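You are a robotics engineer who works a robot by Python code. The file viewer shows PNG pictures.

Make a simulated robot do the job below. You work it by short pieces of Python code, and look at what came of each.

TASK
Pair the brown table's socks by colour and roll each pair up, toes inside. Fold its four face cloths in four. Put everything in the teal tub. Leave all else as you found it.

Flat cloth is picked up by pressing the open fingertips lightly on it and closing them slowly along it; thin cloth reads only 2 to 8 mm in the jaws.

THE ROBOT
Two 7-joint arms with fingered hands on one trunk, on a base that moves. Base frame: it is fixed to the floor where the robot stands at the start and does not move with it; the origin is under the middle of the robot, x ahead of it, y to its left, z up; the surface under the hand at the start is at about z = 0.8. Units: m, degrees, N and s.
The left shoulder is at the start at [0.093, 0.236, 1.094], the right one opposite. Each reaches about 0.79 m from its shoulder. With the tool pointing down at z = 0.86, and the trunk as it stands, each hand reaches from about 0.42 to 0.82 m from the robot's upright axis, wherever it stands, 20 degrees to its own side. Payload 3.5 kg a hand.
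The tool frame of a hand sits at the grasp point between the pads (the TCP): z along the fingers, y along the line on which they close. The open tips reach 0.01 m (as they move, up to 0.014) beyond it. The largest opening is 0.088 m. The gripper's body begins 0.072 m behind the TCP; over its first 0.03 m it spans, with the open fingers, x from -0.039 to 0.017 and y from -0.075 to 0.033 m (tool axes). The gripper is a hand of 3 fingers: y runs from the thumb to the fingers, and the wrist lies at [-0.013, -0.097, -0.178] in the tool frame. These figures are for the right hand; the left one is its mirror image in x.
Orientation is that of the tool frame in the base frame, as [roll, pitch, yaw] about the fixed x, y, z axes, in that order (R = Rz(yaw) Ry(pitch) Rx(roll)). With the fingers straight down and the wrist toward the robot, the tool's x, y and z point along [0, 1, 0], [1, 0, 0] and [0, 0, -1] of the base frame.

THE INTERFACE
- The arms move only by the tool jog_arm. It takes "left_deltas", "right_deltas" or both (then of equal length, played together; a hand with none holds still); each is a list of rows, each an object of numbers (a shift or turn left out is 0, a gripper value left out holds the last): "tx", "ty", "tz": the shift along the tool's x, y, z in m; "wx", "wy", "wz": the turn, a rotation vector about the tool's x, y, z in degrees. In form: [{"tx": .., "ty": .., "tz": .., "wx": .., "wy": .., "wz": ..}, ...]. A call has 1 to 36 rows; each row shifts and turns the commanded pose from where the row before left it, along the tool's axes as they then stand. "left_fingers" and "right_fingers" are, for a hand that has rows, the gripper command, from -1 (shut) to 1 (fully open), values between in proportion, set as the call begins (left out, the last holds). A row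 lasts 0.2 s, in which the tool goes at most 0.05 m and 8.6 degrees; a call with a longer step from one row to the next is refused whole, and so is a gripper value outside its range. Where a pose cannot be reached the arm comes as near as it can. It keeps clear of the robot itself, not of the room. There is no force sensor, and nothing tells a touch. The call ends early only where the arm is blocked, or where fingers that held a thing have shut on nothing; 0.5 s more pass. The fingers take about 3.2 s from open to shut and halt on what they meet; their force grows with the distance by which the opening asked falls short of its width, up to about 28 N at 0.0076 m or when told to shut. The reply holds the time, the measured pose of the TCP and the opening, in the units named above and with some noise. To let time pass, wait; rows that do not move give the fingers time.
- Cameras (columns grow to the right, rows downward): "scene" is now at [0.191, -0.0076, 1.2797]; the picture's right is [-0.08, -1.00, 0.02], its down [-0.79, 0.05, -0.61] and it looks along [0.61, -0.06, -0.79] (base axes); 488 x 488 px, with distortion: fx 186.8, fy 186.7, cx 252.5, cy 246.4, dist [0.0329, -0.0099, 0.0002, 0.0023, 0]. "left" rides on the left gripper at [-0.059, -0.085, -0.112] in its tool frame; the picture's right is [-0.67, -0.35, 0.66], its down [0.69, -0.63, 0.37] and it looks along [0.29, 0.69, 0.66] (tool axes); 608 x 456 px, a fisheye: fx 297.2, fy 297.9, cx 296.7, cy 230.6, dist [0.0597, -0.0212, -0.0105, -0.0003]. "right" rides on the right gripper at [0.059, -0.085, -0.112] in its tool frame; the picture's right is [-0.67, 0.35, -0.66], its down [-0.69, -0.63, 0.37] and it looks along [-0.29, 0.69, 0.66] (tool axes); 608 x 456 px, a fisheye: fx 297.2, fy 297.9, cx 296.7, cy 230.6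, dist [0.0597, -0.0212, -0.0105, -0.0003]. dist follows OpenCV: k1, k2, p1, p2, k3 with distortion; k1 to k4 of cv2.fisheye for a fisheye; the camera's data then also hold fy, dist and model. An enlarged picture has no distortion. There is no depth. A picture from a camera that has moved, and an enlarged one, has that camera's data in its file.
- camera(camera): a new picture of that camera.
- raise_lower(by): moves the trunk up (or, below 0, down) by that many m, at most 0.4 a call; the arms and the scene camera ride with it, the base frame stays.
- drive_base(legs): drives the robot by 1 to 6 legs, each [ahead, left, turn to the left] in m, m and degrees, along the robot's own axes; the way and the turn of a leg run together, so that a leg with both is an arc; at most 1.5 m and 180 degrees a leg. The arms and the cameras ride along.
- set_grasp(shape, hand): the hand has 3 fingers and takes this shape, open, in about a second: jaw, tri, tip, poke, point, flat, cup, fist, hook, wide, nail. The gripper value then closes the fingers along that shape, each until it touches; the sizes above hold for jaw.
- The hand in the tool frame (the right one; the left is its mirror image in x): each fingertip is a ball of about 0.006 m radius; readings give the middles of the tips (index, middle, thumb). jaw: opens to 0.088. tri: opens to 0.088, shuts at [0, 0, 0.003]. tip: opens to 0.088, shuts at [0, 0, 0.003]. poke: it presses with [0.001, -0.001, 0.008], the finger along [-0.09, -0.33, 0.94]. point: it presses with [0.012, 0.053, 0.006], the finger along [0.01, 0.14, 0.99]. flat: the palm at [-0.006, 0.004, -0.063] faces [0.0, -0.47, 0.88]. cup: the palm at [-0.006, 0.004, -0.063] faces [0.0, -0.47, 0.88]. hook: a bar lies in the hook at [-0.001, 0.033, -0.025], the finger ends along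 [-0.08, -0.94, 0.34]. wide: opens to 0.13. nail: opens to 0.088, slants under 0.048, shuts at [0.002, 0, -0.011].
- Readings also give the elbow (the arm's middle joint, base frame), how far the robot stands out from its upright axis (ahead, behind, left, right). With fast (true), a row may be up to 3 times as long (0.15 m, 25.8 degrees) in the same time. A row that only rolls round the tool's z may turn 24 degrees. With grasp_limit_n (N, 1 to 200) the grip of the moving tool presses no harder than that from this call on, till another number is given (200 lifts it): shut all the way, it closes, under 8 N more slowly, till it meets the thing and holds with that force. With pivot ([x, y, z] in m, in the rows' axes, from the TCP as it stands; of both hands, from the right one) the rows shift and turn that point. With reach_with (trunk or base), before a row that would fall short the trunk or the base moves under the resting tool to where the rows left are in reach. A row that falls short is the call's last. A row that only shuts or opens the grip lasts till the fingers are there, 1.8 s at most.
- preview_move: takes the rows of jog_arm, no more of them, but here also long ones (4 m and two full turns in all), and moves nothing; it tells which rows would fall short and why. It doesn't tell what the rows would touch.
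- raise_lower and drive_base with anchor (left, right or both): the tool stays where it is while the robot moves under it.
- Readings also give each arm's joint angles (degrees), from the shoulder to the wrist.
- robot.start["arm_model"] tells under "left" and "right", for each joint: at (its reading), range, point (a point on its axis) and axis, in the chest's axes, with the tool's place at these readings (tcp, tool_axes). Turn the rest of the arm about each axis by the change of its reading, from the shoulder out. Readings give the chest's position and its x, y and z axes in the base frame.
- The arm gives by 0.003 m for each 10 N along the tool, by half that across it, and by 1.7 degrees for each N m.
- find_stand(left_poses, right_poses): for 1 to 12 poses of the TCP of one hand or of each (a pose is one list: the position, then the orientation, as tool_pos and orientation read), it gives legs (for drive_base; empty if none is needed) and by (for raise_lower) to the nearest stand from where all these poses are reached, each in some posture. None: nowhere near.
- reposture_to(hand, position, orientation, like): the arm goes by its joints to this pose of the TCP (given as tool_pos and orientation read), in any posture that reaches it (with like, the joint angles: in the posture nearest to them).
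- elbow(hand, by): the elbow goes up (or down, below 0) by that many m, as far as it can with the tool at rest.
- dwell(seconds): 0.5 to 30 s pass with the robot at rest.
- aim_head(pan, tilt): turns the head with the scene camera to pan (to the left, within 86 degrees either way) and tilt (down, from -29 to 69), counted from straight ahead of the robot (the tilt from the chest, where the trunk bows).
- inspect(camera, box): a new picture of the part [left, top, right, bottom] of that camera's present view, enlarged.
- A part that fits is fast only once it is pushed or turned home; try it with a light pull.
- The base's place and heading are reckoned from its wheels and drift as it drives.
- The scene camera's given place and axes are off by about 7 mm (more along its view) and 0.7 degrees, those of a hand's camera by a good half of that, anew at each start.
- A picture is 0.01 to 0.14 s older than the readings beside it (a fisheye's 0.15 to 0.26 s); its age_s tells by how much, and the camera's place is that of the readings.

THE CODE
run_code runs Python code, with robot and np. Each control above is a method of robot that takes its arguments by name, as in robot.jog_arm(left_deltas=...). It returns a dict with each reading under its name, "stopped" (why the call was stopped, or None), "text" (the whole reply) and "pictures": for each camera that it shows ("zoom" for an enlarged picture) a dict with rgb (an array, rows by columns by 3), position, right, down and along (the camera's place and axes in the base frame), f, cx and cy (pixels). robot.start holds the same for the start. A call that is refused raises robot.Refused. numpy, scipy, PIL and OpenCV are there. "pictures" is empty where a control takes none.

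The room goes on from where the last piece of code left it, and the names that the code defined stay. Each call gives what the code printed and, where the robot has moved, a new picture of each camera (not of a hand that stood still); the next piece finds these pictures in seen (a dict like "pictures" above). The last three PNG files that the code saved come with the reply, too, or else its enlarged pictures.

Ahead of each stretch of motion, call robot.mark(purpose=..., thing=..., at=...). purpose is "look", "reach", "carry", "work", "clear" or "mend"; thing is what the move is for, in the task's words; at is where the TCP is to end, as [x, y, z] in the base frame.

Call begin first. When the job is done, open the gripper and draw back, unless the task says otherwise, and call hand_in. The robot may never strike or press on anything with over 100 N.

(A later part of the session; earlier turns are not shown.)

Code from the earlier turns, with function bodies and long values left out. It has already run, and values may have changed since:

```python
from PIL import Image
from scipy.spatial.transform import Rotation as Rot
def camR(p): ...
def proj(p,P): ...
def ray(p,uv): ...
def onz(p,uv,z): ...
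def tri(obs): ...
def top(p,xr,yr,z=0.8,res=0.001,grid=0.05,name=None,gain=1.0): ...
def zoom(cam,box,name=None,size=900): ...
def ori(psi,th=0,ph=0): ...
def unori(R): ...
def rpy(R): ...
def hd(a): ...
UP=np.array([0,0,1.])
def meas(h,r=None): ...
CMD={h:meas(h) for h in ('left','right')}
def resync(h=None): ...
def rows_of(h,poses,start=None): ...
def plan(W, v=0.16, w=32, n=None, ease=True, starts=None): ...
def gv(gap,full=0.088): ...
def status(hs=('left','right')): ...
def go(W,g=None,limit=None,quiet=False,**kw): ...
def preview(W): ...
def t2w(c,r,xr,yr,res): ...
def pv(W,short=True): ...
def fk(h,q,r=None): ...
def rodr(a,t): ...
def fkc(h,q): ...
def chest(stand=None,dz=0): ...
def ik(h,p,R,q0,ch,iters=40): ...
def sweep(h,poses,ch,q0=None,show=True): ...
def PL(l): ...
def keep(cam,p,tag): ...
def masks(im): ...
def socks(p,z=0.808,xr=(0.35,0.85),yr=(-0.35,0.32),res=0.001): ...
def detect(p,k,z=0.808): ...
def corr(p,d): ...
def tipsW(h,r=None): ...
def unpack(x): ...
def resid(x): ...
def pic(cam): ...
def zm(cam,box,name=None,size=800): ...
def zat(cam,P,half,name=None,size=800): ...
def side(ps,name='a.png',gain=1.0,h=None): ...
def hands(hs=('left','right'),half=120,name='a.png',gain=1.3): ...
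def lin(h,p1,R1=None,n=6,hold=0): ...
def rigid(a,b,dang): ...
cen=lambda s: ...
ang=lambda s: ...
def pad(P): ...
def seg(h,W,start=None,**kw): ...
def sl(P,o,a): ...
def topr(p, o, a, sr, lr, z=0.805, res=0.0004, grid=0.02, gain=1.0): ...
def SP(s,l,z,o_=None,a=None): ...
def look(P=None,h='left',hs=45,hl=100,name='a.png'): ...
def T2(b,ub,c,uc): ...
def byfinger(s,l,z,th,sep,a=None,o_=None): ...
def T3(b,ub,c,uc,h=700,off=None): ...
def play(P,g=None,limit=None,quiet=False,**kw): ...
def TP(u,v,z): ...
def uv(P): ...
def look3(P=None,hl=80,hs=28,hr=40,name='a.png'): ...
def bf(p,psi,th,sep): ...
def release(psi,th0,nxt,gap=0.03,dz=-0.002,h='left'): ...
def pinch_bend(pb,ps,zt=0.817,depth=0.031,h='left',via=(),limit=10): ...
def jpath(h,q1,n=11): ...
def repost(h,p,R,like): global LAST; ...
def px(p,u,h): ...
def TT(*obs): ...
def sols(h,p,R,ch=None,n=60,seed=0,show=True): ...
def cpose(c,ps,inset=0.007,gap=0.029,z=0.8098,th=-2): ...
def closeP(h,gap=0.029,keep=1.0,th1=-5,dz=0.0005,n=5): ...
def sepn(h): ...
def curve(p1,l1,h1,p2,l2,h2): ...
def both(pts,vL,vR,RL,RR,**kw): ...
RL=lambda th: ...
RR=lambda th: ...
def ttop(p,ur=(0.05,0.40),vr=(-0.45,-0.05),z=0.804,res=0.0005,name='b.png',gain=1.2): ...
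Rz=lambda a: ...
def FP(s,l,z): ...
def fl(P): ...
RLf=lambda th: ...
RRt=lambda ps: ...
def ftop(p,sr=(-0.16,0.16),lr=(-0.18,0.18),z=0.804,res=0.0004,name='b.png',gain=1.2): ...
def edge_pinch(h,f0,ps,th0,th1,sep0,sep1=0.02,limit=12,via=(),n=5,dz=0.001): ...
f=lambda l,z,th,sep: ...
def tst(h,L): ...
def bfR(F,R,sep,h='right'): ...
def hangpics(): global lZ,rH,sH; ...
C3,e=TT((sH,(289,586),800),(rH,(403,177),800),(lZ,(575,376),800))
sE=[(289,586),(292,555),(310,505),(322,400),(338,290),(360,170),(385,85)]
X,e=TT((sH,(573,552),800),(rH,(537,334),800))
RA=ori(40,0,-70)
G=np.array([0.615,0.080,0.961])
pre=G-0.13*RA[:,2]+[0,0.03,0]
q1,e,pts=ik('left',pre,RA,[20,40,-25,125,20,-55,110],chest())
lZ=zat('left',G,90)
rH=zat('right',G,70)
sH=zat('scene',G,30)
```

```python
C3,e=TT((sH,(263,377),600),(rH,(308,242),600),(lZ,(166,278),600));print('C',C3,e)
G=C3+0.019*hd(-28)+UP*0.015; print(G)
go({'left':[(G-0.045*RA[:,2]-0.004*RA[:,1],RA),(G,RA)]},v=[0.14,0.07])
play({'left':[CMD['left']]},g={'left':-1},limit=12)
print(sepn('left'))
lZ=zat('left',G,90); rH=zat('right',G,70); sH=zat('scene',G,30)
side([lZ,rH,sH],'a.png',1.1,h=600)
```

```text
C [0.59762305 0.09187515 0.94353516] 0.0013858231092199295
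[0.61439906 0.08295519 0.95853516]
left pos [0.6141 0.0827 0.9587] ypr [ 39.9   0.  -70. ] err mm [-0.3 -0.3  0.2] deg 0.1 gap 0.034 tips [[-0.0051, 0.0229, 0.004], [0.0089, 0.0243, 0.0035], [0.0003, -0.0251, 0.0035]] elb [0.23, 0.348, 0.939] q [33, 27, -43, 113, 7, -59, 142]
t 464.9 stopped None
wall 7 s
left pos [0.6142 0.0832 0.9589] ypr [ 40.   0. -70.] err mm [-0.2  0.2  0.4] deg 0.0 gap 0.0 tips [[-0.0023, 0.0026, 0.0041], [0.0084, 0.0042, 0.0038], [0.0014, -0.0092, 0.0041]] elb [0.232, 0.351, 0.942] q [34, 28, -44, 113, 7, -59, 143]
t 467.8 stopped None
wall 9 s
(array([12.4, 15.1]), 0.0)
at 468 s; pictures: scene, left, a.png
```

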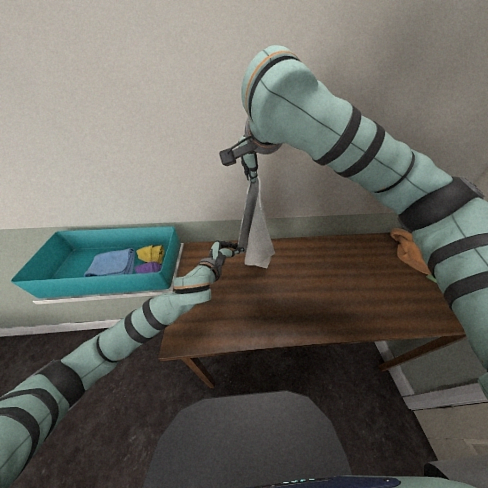

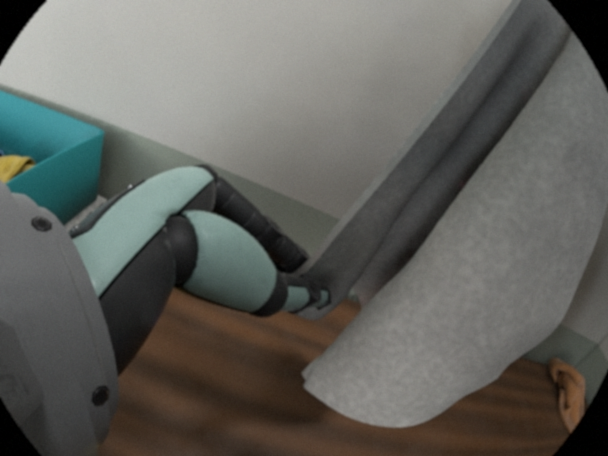

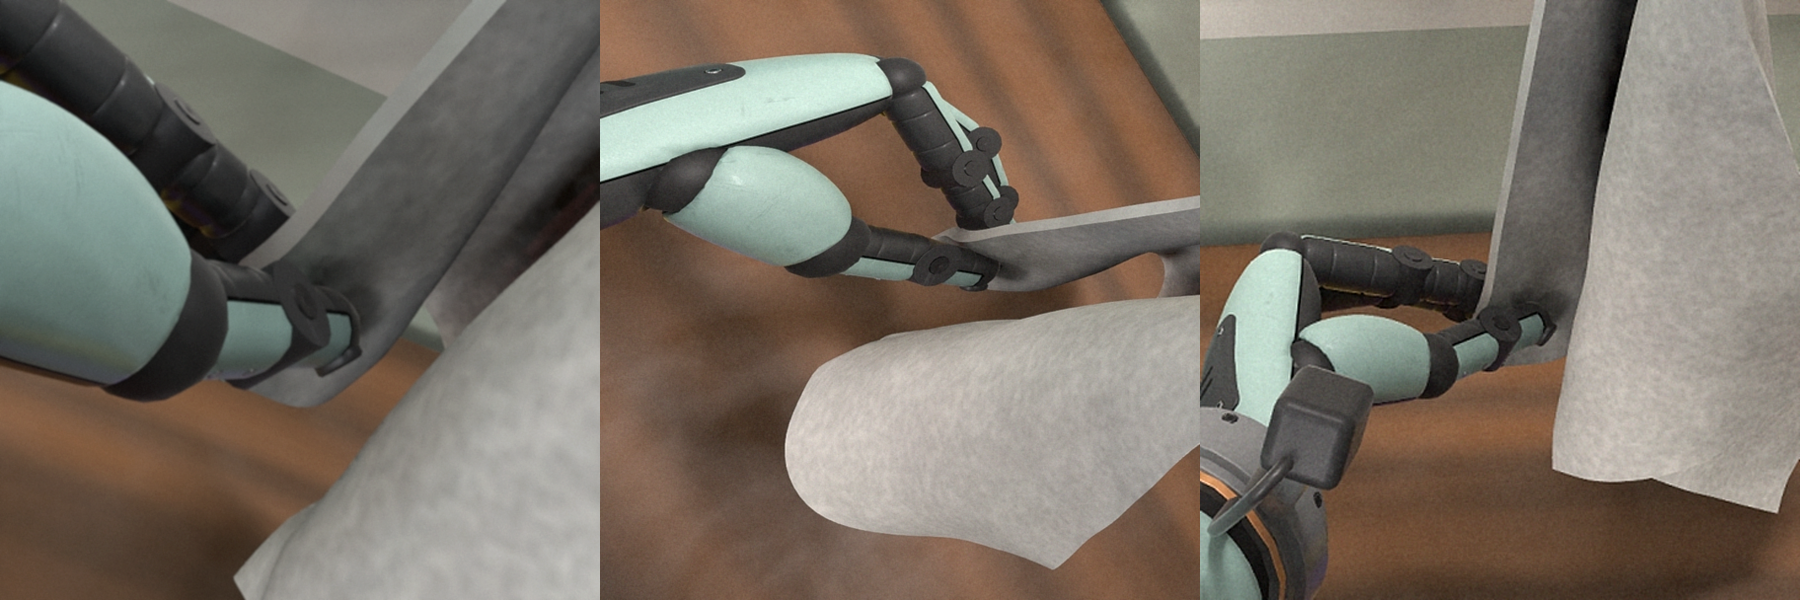

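```python
GM=-58; M=TP(0.19,-0.26,0)
def RY(th): return Rot.from_rotvec(np.radians(th)*hd(GM+180)).as_matrix()
RL=lambda th:RY(th)@ori(22,0,-15)
RR=lambda th:RY(th)@ori(36,0,28)
W={'left':[(TP(0.205,-0.19,1.0),ori(31,0,-45)),(FP(-0.05,-0.108,1.07),RL(0))],
   'right':[(TP(0.235,-0.33,1.15),ori(33,-6,9)),(FP(-0.05,0.108,1.073),RR(0))]}
P=plan(W,v=0.1,w=30)
print([round(float(np.linalg.norm(a[0]-b[0])),3) for a,b in zip(P['left'],P['right'])]); t=pv(P);print(t[:200])
robot.mark(purpose='work',thing='white face cloth',at=[float(x) for x in FP(-0.05,0.108,1.073)])
if t.startswith('every'): play(P)
print(sepn('left'),sepn('right'))
```

```text
[0.217, 0.213, 0.211, 0.21, 0.208, 0.205, 0.203, 0.203, 0.204, 0.207, 0.212, 0.216]
every row is in reach
left pos [0.4702 0.1111 1.0704] ypr [ 22.2   0.2 -15.1] err mm [ 0.2 -0.4  0.4] deg 0.3 gap 0.0 tips [[-0.0021, 0.003, 0.0024], [0.0084, 0.0042, 0.0038], [0.0014, -0.0092, 0.0041]] elb [0.339, 0.4091, 1.178] q [81, 49, -53, 138, 104, -129, 157]
right pos [ 0.5841 -0.0724  1.0733] ypr [36.2  0.  27.9] err mm [-0.3 -0.7  0.3] deg 0.2 gap 0.0 tips [[0.0069, 0.0009, 0.0041], [-0.0078, 0.0002, 0.0045], [0.0011, -0.008, 0.0028]] elb [0.437, -0.415, 1.071] q [47, 54, -15, 117, 108, -94, 69]
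t 471.9 stopped None
wall 13 s
(array([12.8, 15.1]), 0.0) (array([10.7, 12.2]), 0.0)
at 472 s; pictures: scene, right, left
```

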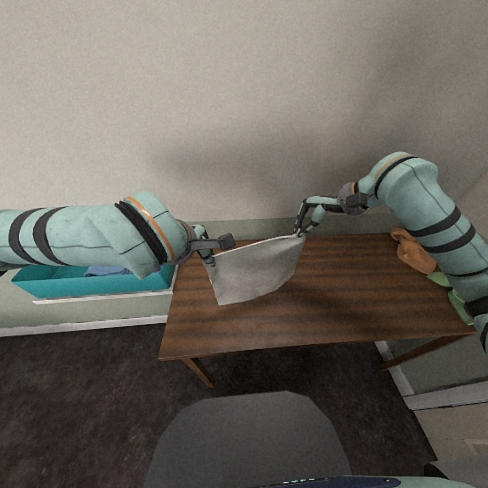

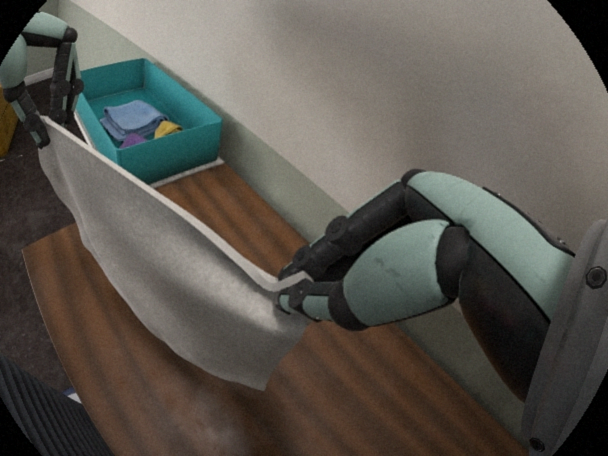

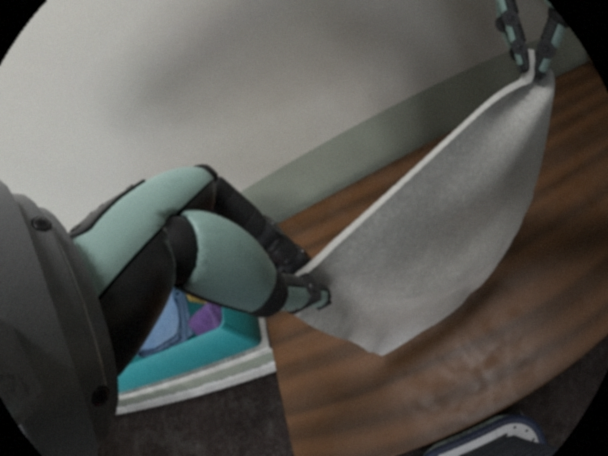

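```python
def flatpics():
    global sH,rH,lZ
    Pm=FP(-0.05,0,0.95)
    sH=zat('scene',Pm+UP*0.03,65); rH=zat('right',Pm,150); lZ=zat('left',Pm,150)
    side([sH],'a.png',1.1,h=800); side([lZ,rH],'b.png',1.15,h=800)
flatpics()
```

```text
at 473 s; pictures: a.png, b.png
```

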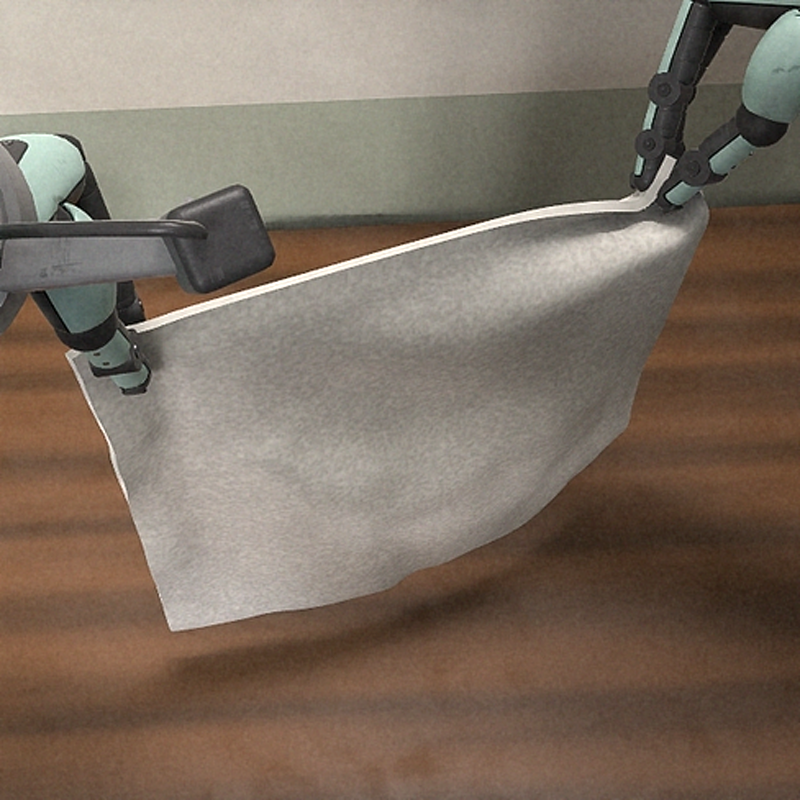

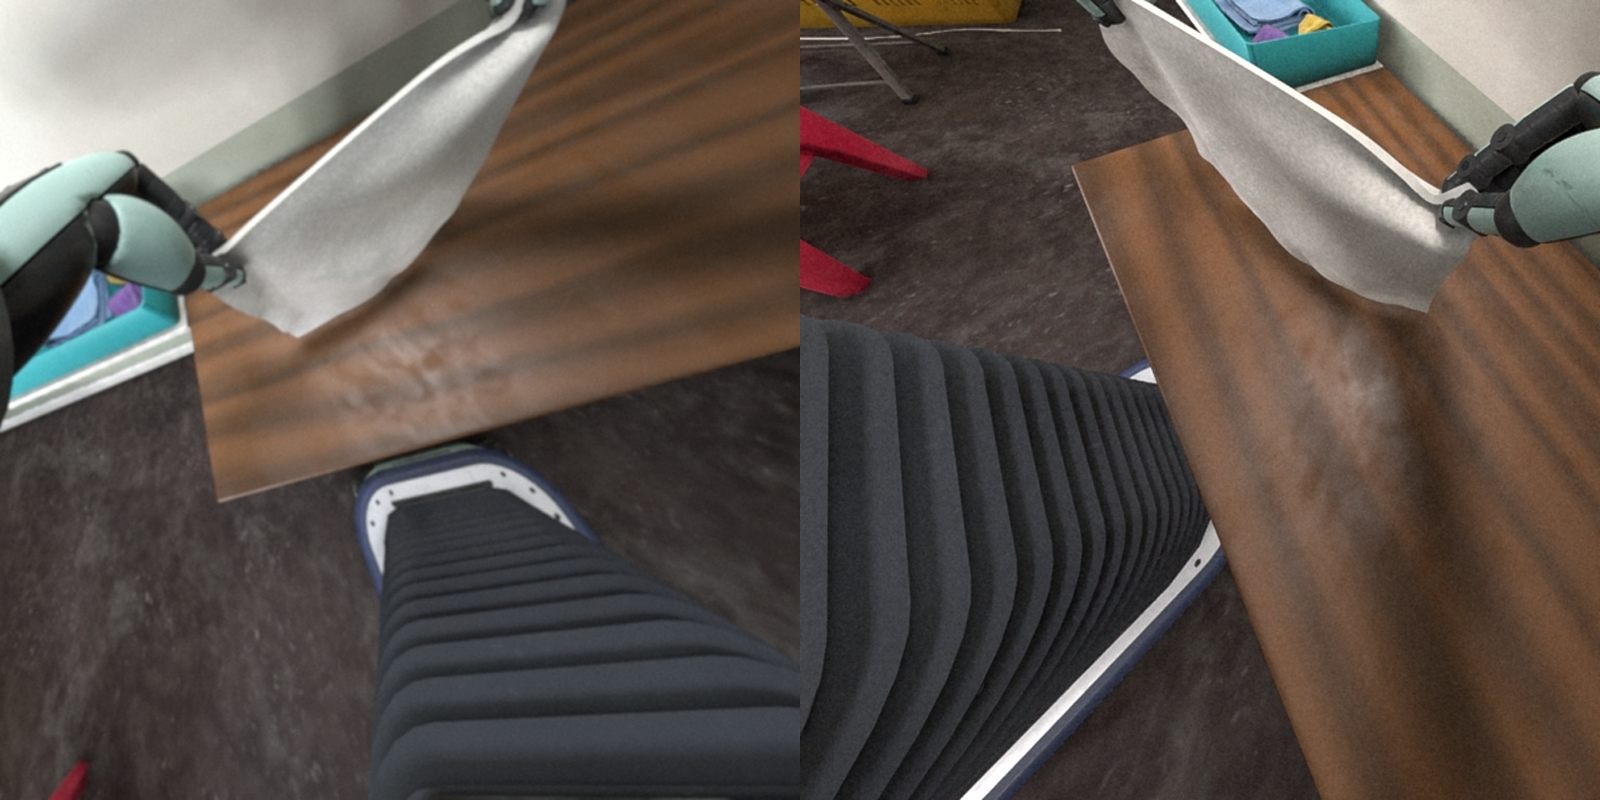

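```python
for nm,o_ in [('BL',[(sH,(172,630),800),(lZ,(298,336),800)]),('BR',[(sH,(629,426),800),(rH,(627,313),800)])]:
    X,e=TT(*o_);print(nm,fl(X),round(e,4))
RL=lambda th:RY(th)@ori(16,0,-15)
pts=[(-0.08,1.05,0),(-0.08,1.03,0),(-0.038,1.009,2),(0.038,0.952,5),(0.118,0.892,5)]
W={'left':[(FP(s_,-0.108,z),RL(th)) for s_,z,th in pts],'right':[(FP(s_+0.002,0.108,z+0.004),RR(th)) for s_,z,th in pts]}
P=plan(W,v=0.11); t=pv(P); print(t[:400])
if t.startswith('every'):
    robot.mark(purpose='work',thing='white face cloth',at=[float(x) for x in FP(0.12,0.108,0.896)])
    play(P); print(sepn('left'),sepn('right'))
sH=zat('scene',FP(0,0,0.82),58); side([sH],'a.png',1.1,h=800); _=ftop(sH,gain=1.1)
```

```text
BL [[-0.0376 -0.1152  0.8419]] 0.0007
BR [[-0.0519  0.1281  0.8944]] 0.0004
every row is in reach
left pos [0.6123 0.2008 0.8917] ypr [ 15.9   4.8 -16.5] err mm [-0.2  0.3 -0.3] deg 0.1 gap 0.0 tips [[-0.0021, 0.003, 0.0024], [0.0084, 0.0042, 0.0038], [0.0014, -0.0092, 0.0041]] elb [0.283, 0.406, 1.03] q [51, 41, -44, 99, 64, -84, 89]
right pos [0.7287 0.0188 0.8959] ypr [35.9  5.  28.3] err mm [ 0.1  0.4 -0.1] deg 0.1 gap 0.0 tips [[0.0069, 0.0009, 0.0041], [-0.0078, 0.0002, 0.0045], [0.0011, -0.008, 0.0028]] elb [0.471, -0.26, 1.03] q [58, 25, -24, 60, 88, -78, 30]
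t 476.9 stopped None
wall 15 s
(array([12.8, 15.1]), 0.0) (array([10.7, 12.2]), 0.0)
at 477 s; pictures: scene, right, left, a.png, b.png
```

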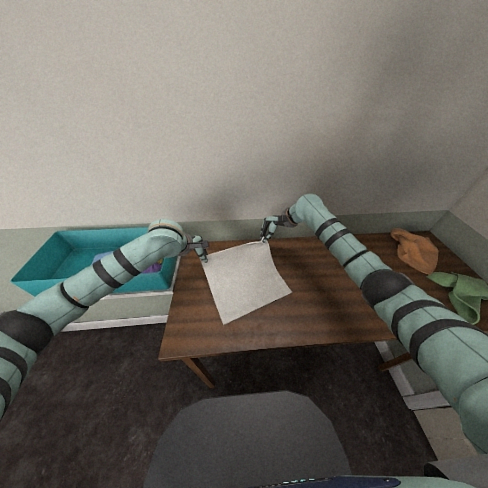

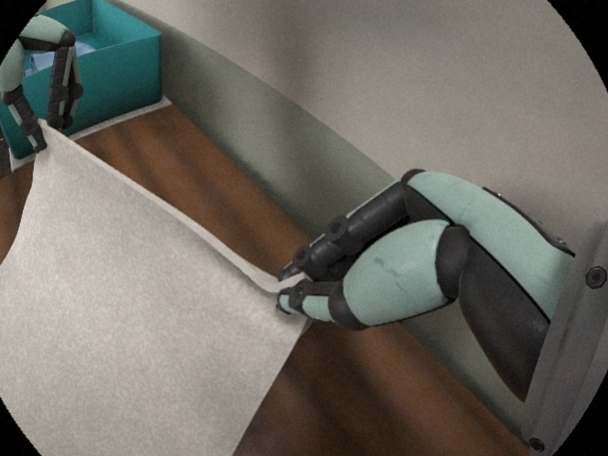

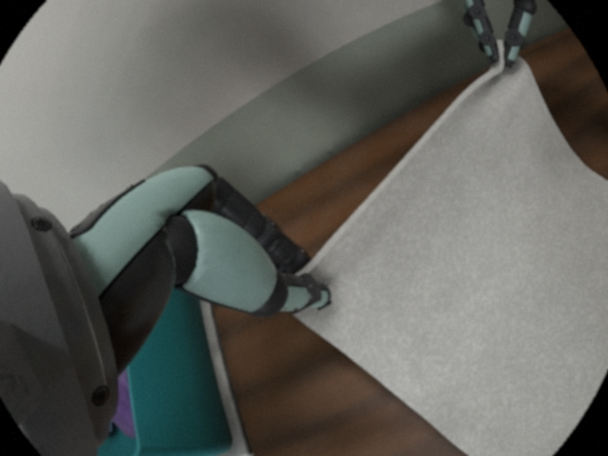

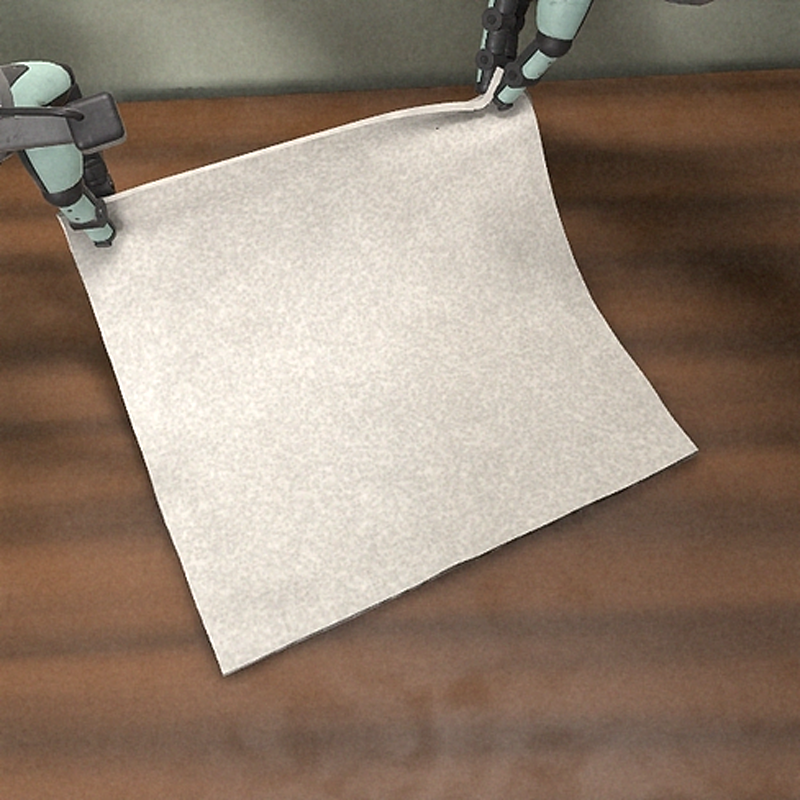

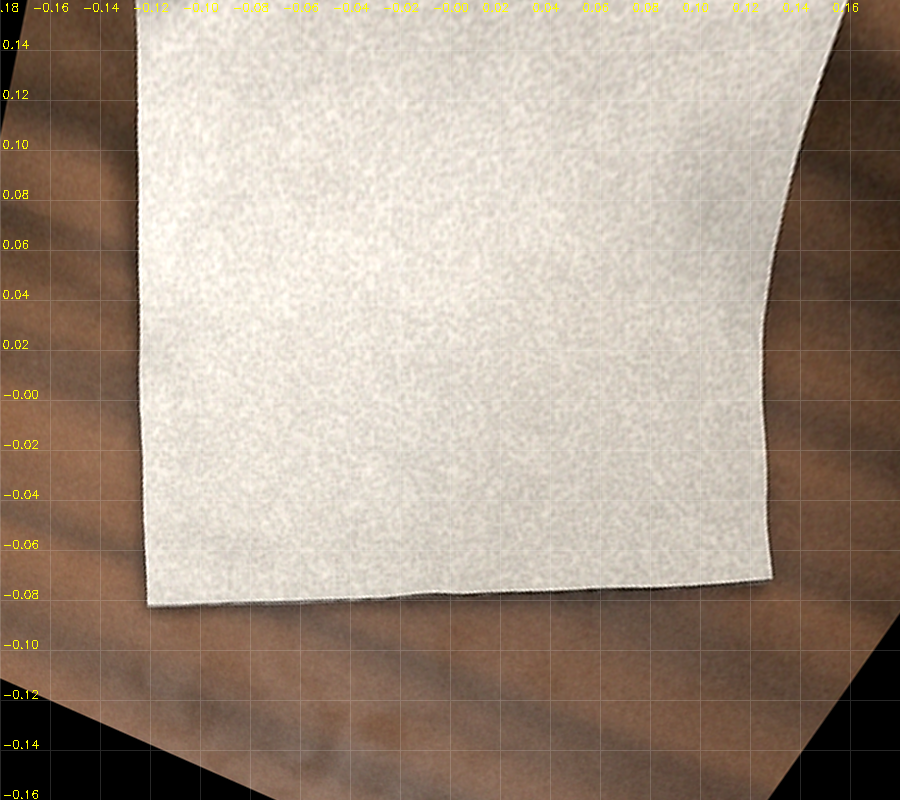

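```python
pts=[(0.068,0.902,-2),(0.0,0.882,-12),(-0.046,0.842,-20),(-0.054,0.824,-23)]
W={'left':[(FP(s_,-0.108,z),RL(th)) for s_,z,th in pts],'right':[(FP(s_+(0.003 if i<2 else 0),0.1075,z+0.002*(i<3)),RR(th)) for i,(s_,z,th) in enumerate(pts)]}
P=plan(W,v=[0.1,0.1,0.09,0.05]); t=pv(P); print(t[:400])
if t.startswith('every'):
    robot.mark(purpose='work',thing='white face cloth',at=[float(x) for x in FP(-0.054,0.1075,0.824)])
    play(P); print(sepn('left'),sepn('right'))
sH=zat('scene',FP(0,0,0.82),52); side([sH],'a.png',1.1,h=800); _=ftop(sH,gain=1.1)
_=hands(name='c.png',half=130,gain=1.1)
```

```text
every row is in reach
left pos [0.4665 0.1088 0.8245] ypr [ 14.6 -21.8  -8.2] err mm [-0.1 -0.6  0.5] deg 0.3 gap 0.0 tips [[-0.0021, 0.003, 0.0024], [0.0084, 0.0042, 0.0038], [0.0014, -0.0092, 0.0041]] elb [0.2, 0.373, 0.94] q [31, 34, -70, 125, 7, -101, 118]
right pos [ 0.5805 -0.0743  0.8247] ypr [ 36.2 -22.8  26.3] err mm [-0.3 -0.9  0.7] deg 0.2 gap 0.0 tips [[0.0069, 0.0009, 0.0041], [-0.0078, 0.0002, 0.0045], [0.0011, -0.008, 0.0028]] elb [0.269, -0.388, 0.912] q [8, 31, -14, 106, 77, -48, 2]
t 479.7 stopped None
wall 14 s
(array([12.8, 15.1]), 0.0) (array([10.7, 12.2]), 0.0)
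at 480 s; pictures: scene, right, left, a.png, b.png, c.png
```

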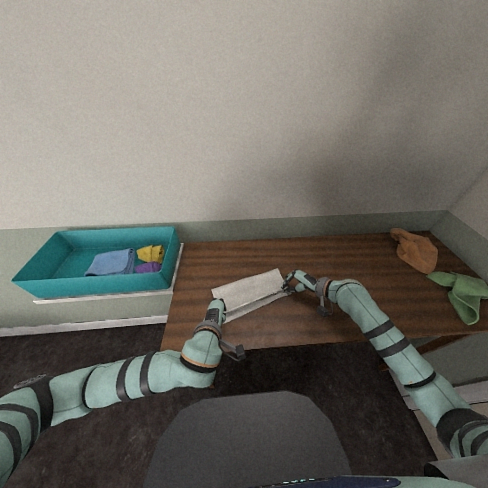

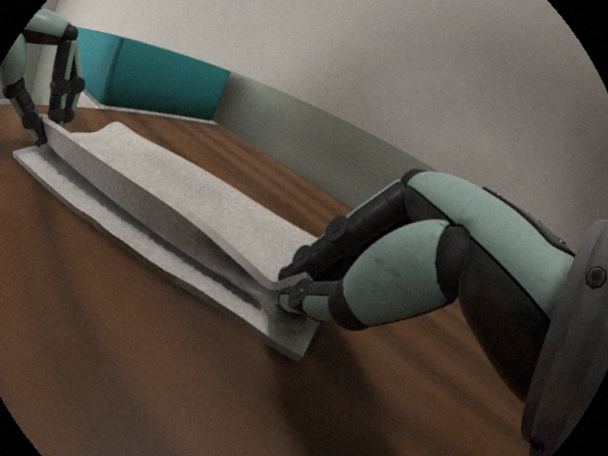

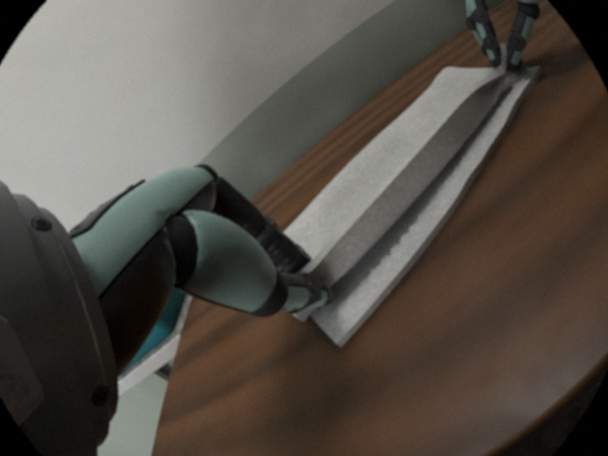

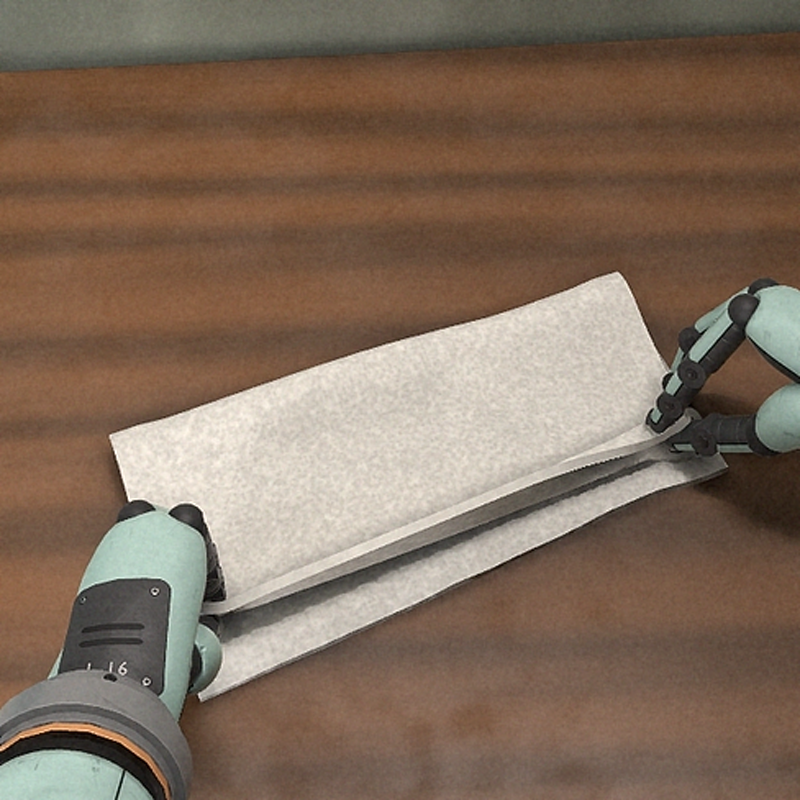

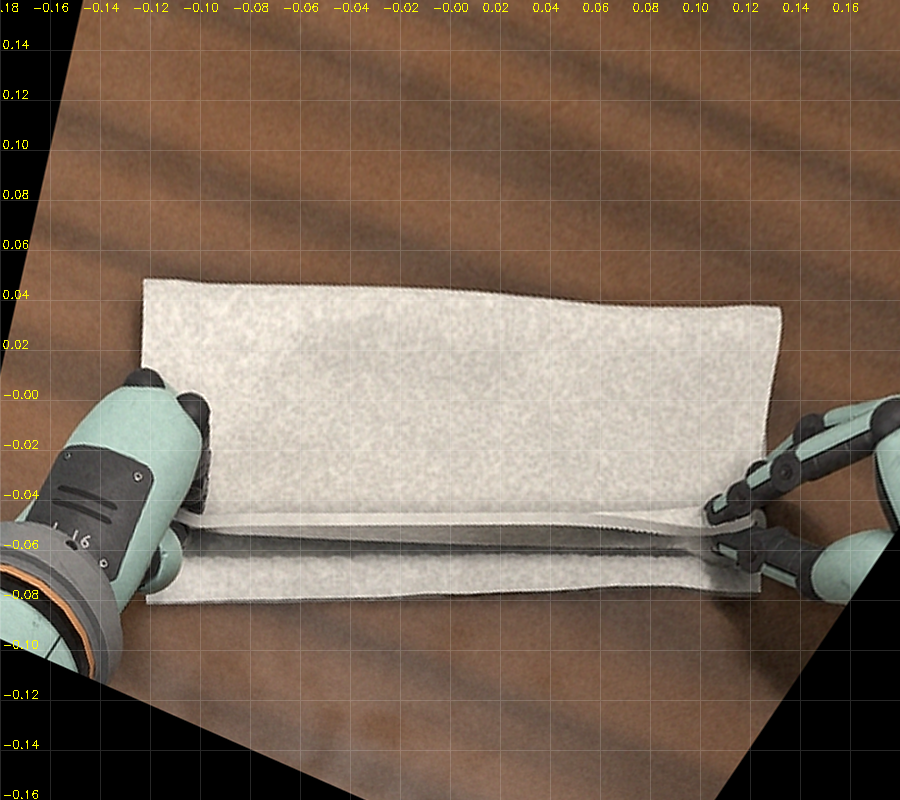

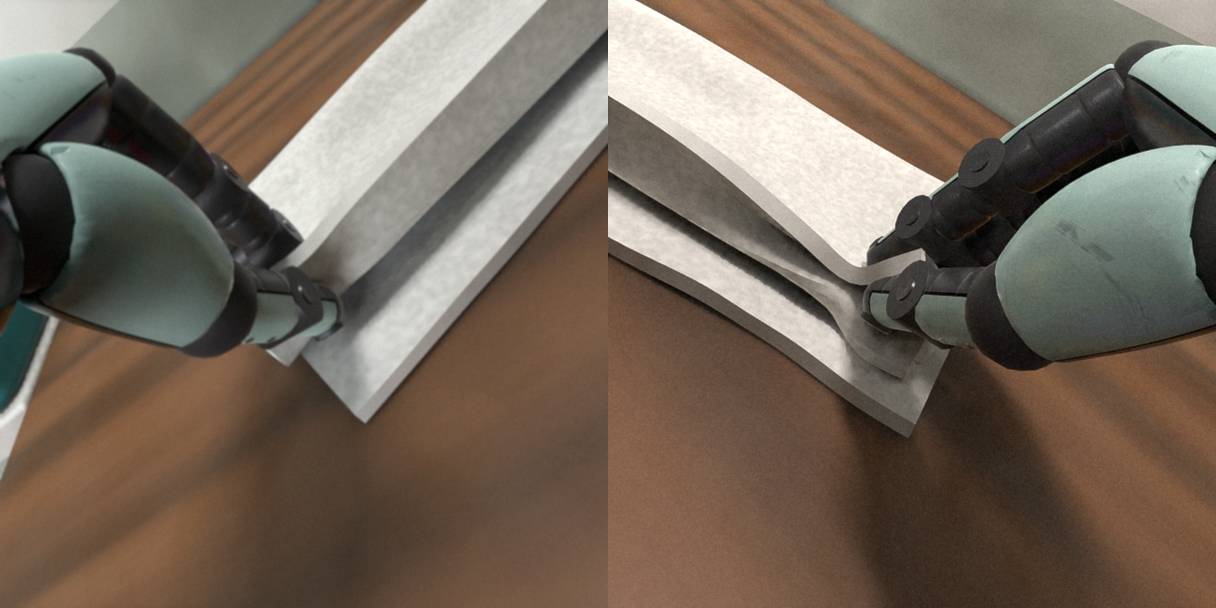

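```python
lZ=zat('left',FP(0.0,0.11,0.81),50); rH=zat('right',FP(0.0,-0.11,0.81),60); side([lZ,rH],'a.png',1.1,h=800)
```

```text
at 480 s; pictures: a.png
```

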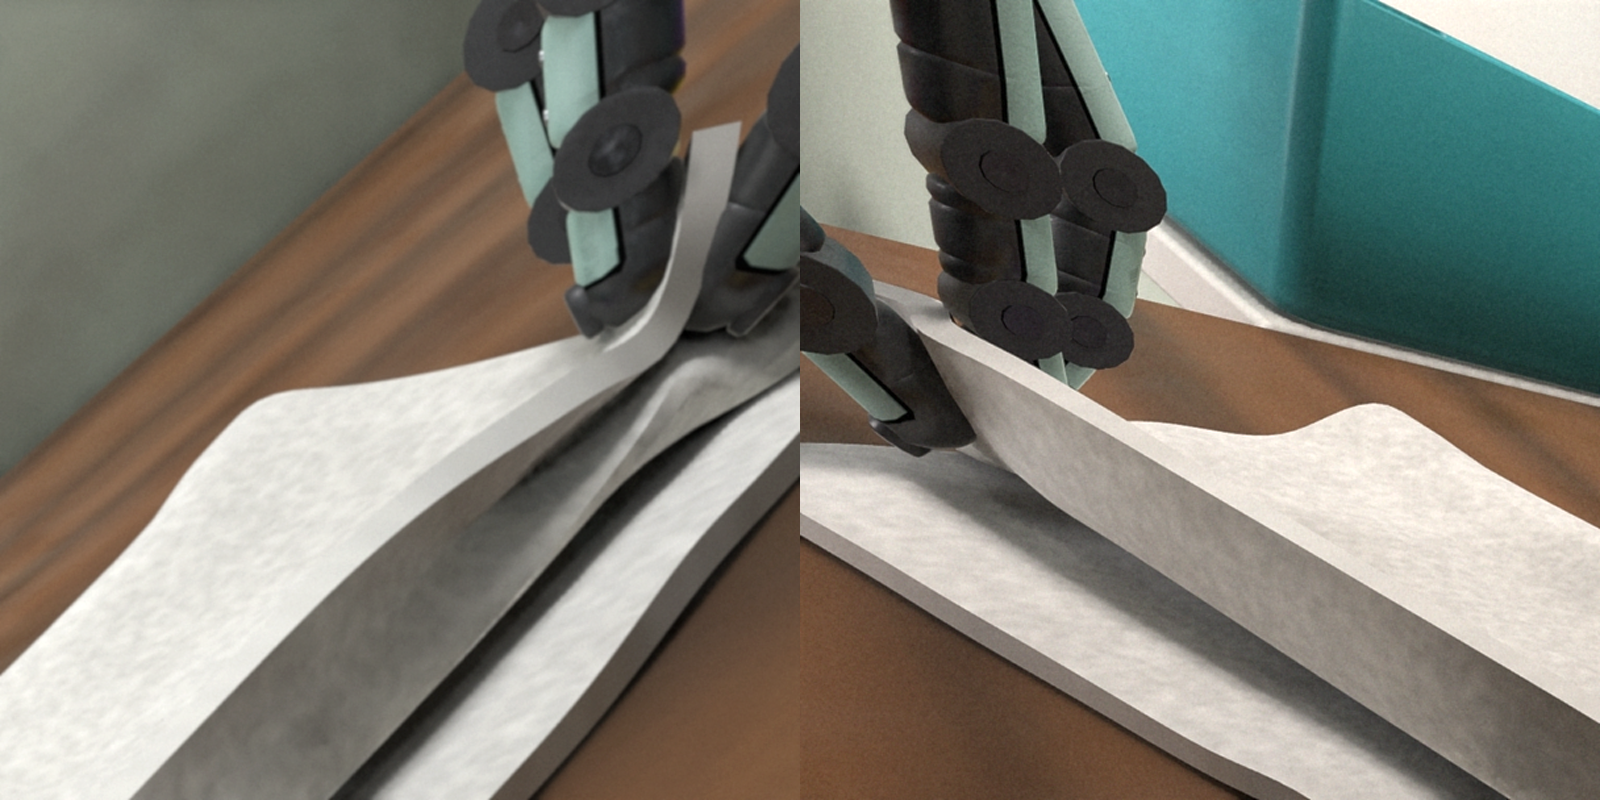

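```python
RR2=lambda th,ph:RY(th)@ori(36,0,ph)
W={'left':[(FP(-0.035,-0.107,0.848),RL(-18)),(FP(0.01,-0.105,0.852),RL(-10)),(FP(-0.022,-0.107,0.838),RL(-18)),(FP(-0.054,-0.108,0.824),RL(-23))],
   'right':[(FP(-0.018,0.106,0.868),RR2(-16,36)),(FP(0.05,0.104,0.872),RR2(-8,42)),(FP(0.0,0.106,0.845),RR2(-16,42)),(FP(-0.054,0.1075,0.826),RR2(-20,42))]}
P=plan(W,v=0.08); t=pv(P); print(t[:400]);print(max(round(float(np.linalg.norm(a[0]-b[0])),4) for a,b in zip(P['left'],P['right'])))
if t.startswith('every'):
    robot.mark(purpose='mend',thing='white face cloth',at=[float(x) for x in FP(-0.054,0.1075,0.826)])
    play(P); print(sepn('left'),sepn('right'))
sH=zat('scene',FP(0,0,0.82),52); _=ftop(sH,gain=1.1,z=0.808)
lZ=zat('left',FP(-0.02,0.11,0.81),50); side([lZ,sH],'a.png',1.1,h=800)
```

```text
every row is in reach
0.2155
left pos [0.4669 0.1086 0.8248] ypr [ 14.7 -22.1  -8.5] err mm [ 0.3 -0.8  0.8] deg 0.2 gap 0.0 tips [[-0.0021, 0.003, 0.0024], [0.0084, 0.0042, 0.0038], [0.0014, -0.0092, 0.0041]] elb [0.193, 0.371, 0.935] q [29, 34, -68, 124, 6, -100, 116]
right pos [ 0.5807 -0.0746  0.8261] ypr [ 36.  -19.9  40.3] err mm [-0.1 -1.2  0.1] deg 0.4 gap 0.0 tips [[0.0069, 0.0009, 0.0041], [-0.0081, 0.0018, 0.0056], [0.0006, -0.0068, 0.003]] elb [0.285, -0.381, 0.914] q [12, 30, -11, 97, 100, -56, -5]
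t 483.9 stopped None
wall 25 s
(array([12.8, 15.1]), 0.0) (array([10. , 12.5]), 0.0)
at 484 s; pictures: scene, right, b.png, a.png
```

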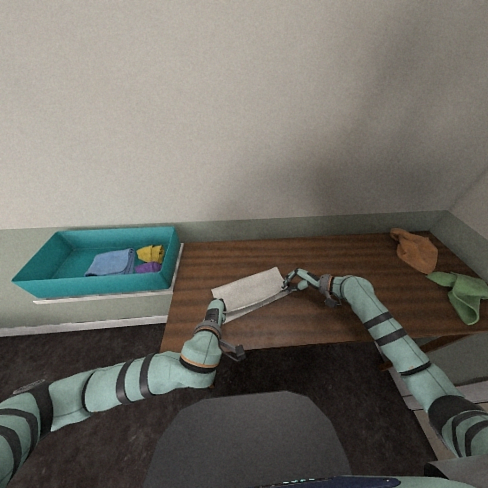

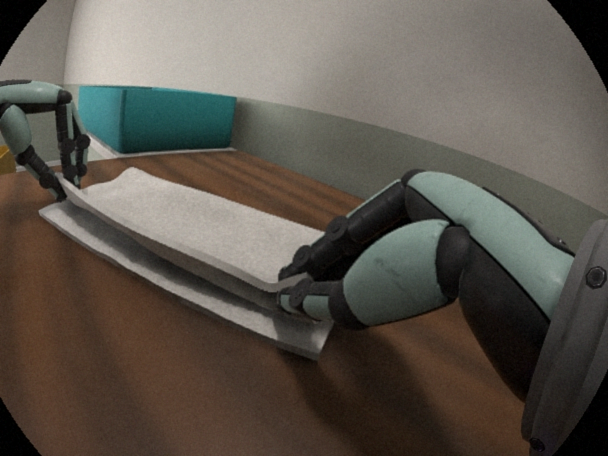

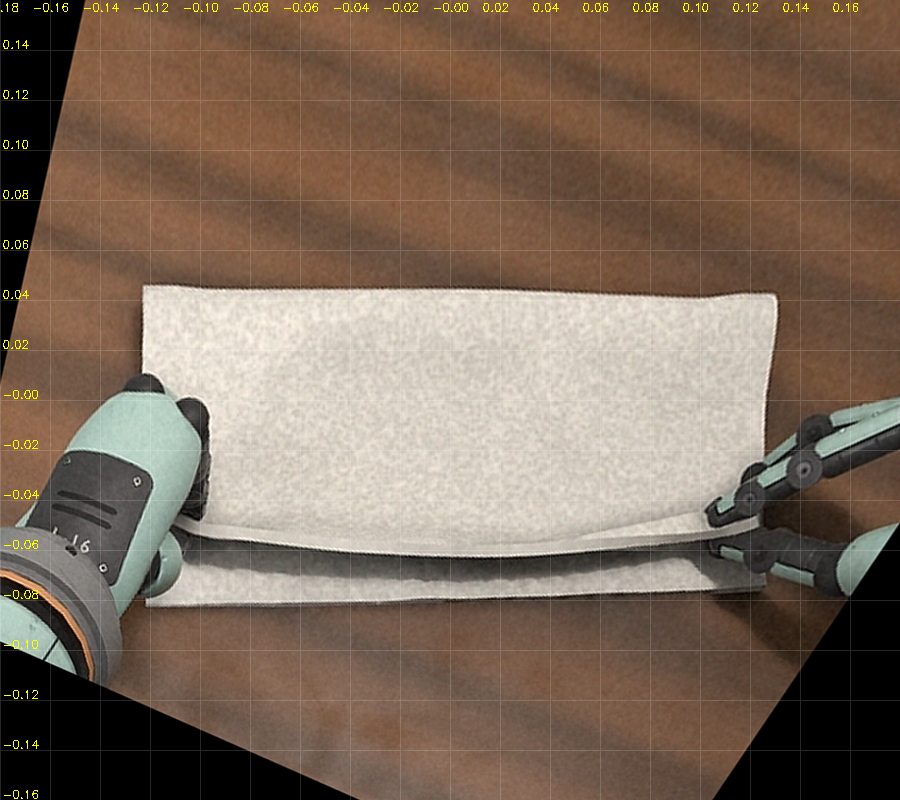

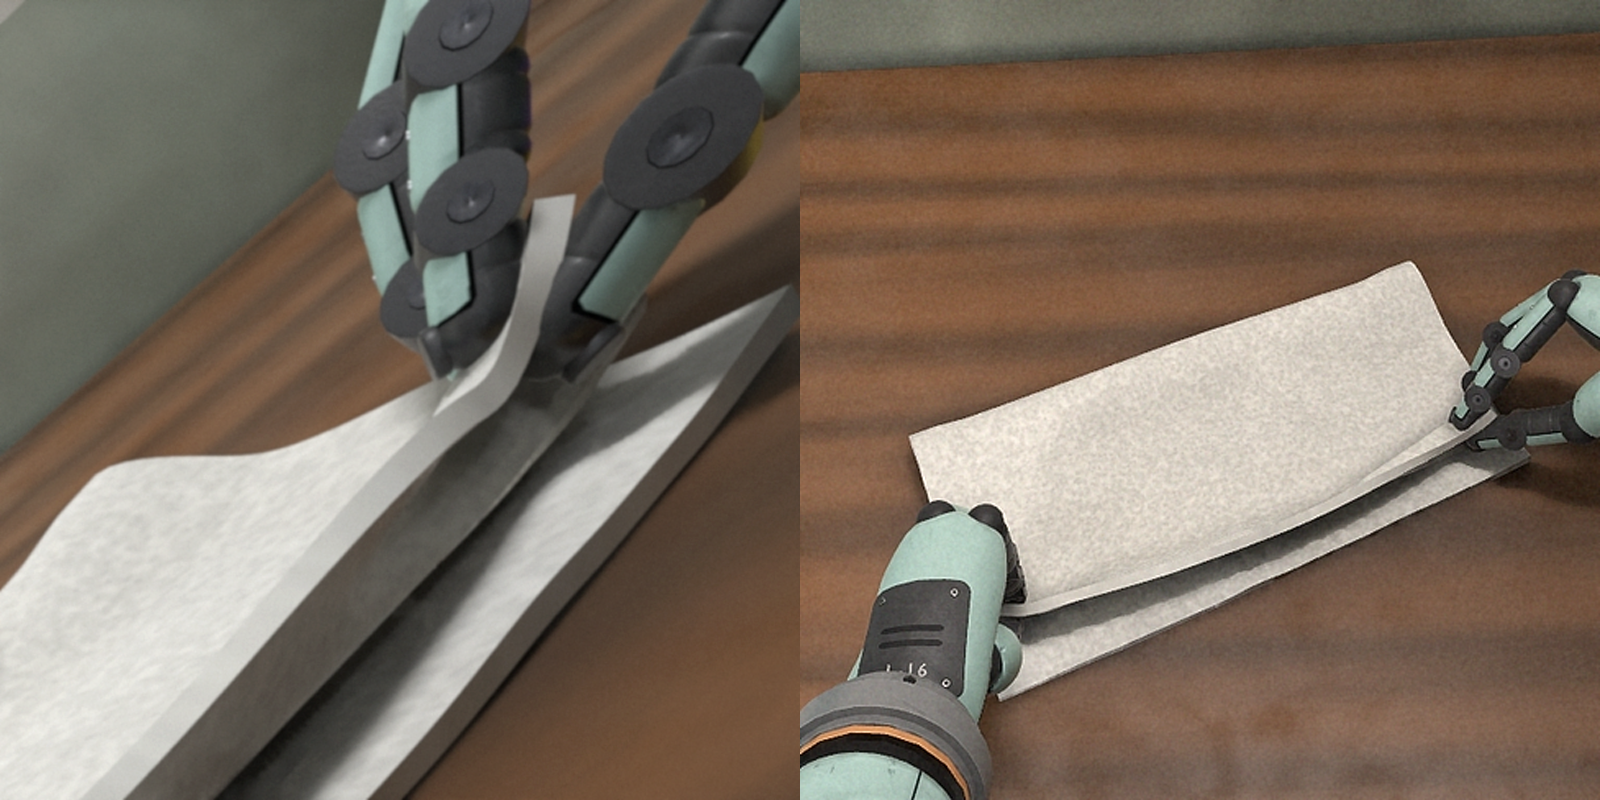

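```python
robot.mark(purpose='clear',thing='white face cloth',at=[float(x) for x in TP(0.22,-0.58,0.98)])
PLf=lin('left',FP(-0.059,-0.107,0.828),n=5); PRt=lin('right',FP(-0.059,0.109,0.83),n=5)
Wl=[(FP(-0.077,-0.11,0.843),RL(-20)),(FP(-0.06,-0.07,0.90),ori(-10,-12,-6)),(FP(-0.025,0.07,0.90),ori(-55,2,0))]
Wr=[(FP(-0.075,0.118,0.845),RR2(-18,38)),(FP(-0.07,0.18,0.92),RR2(-10,20)),(TP(0.22,-0.57,0.98),ori(15,-5))]
P=plan({'left':Wl,'right':Wr},v=[0.07,0.13,0.16],w=36,starts={'left':PLf[-1],'right':PRt[-1]})
P={'left':PLf+P['left'],'right':PRt+P['right']}; t=pv(P); print(t[:300],len(P['left']))
if t.startswith('every'): play(P,g={'left':gv(0.032),'right':gv(0.026)})
sH=zat('scene',FP(0,0,0.82),52); side([sH],'a.png',1.1,h=800); _=ftop(sH,gain=1.1,z=0.808)
rH=zat('right',FP(-0.02,0.1,0.81),60); lZ=zat('left',FP(-0.02,0.1,0.81),130)
im=np.hstack([ftop(lZ,(-0.11,0.07),(0.04,0.18),z=0.806,res=0.00025,name=None,gain=1.0),ftop(rH,(-0.11,0.07),(0.04,0.18),z=0.806,res=0.00025,name=None,gain=1.0)]);Image.fromarray(im).save('c.png')
```

```text
every row is in reach 18
left pos [ 0.5851 -0.0261  0.8996] ypr [-55.2   1.8  -0.2] err mm [-0.4  0.1 -0.4] deg 0.3 gap 0.0319 tips [[-0.0046, 0.0217, 0.0028], [0.0092, 0.0217, 0.0042], [0.0002, -0.0232, 0.0032]] elb [0.381, 0.296, 1.085] q [74, 22, -67, 85, 84, -66, 26]
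right pos [ 0.6679 -0.2506  0.9801] ypr [14.9 -5.3 -0.1] err mm [-0.7 -1.7  0.1] deg 0.3 gap 0.0275 tips [[0.0047, 0.0197, 0.0028], [-0.0094, 0.0191, 0.0034], [-0.0004, -0.0186, 0.0019]] elb [0.363, -0.482, 1.061] q [27, 64, -9, 116, 75, -89, 60]
t 488.6 stopped None
wall 10 s
at 489 s; pictures: scene, right, left, a.png, b.png, c.png
```

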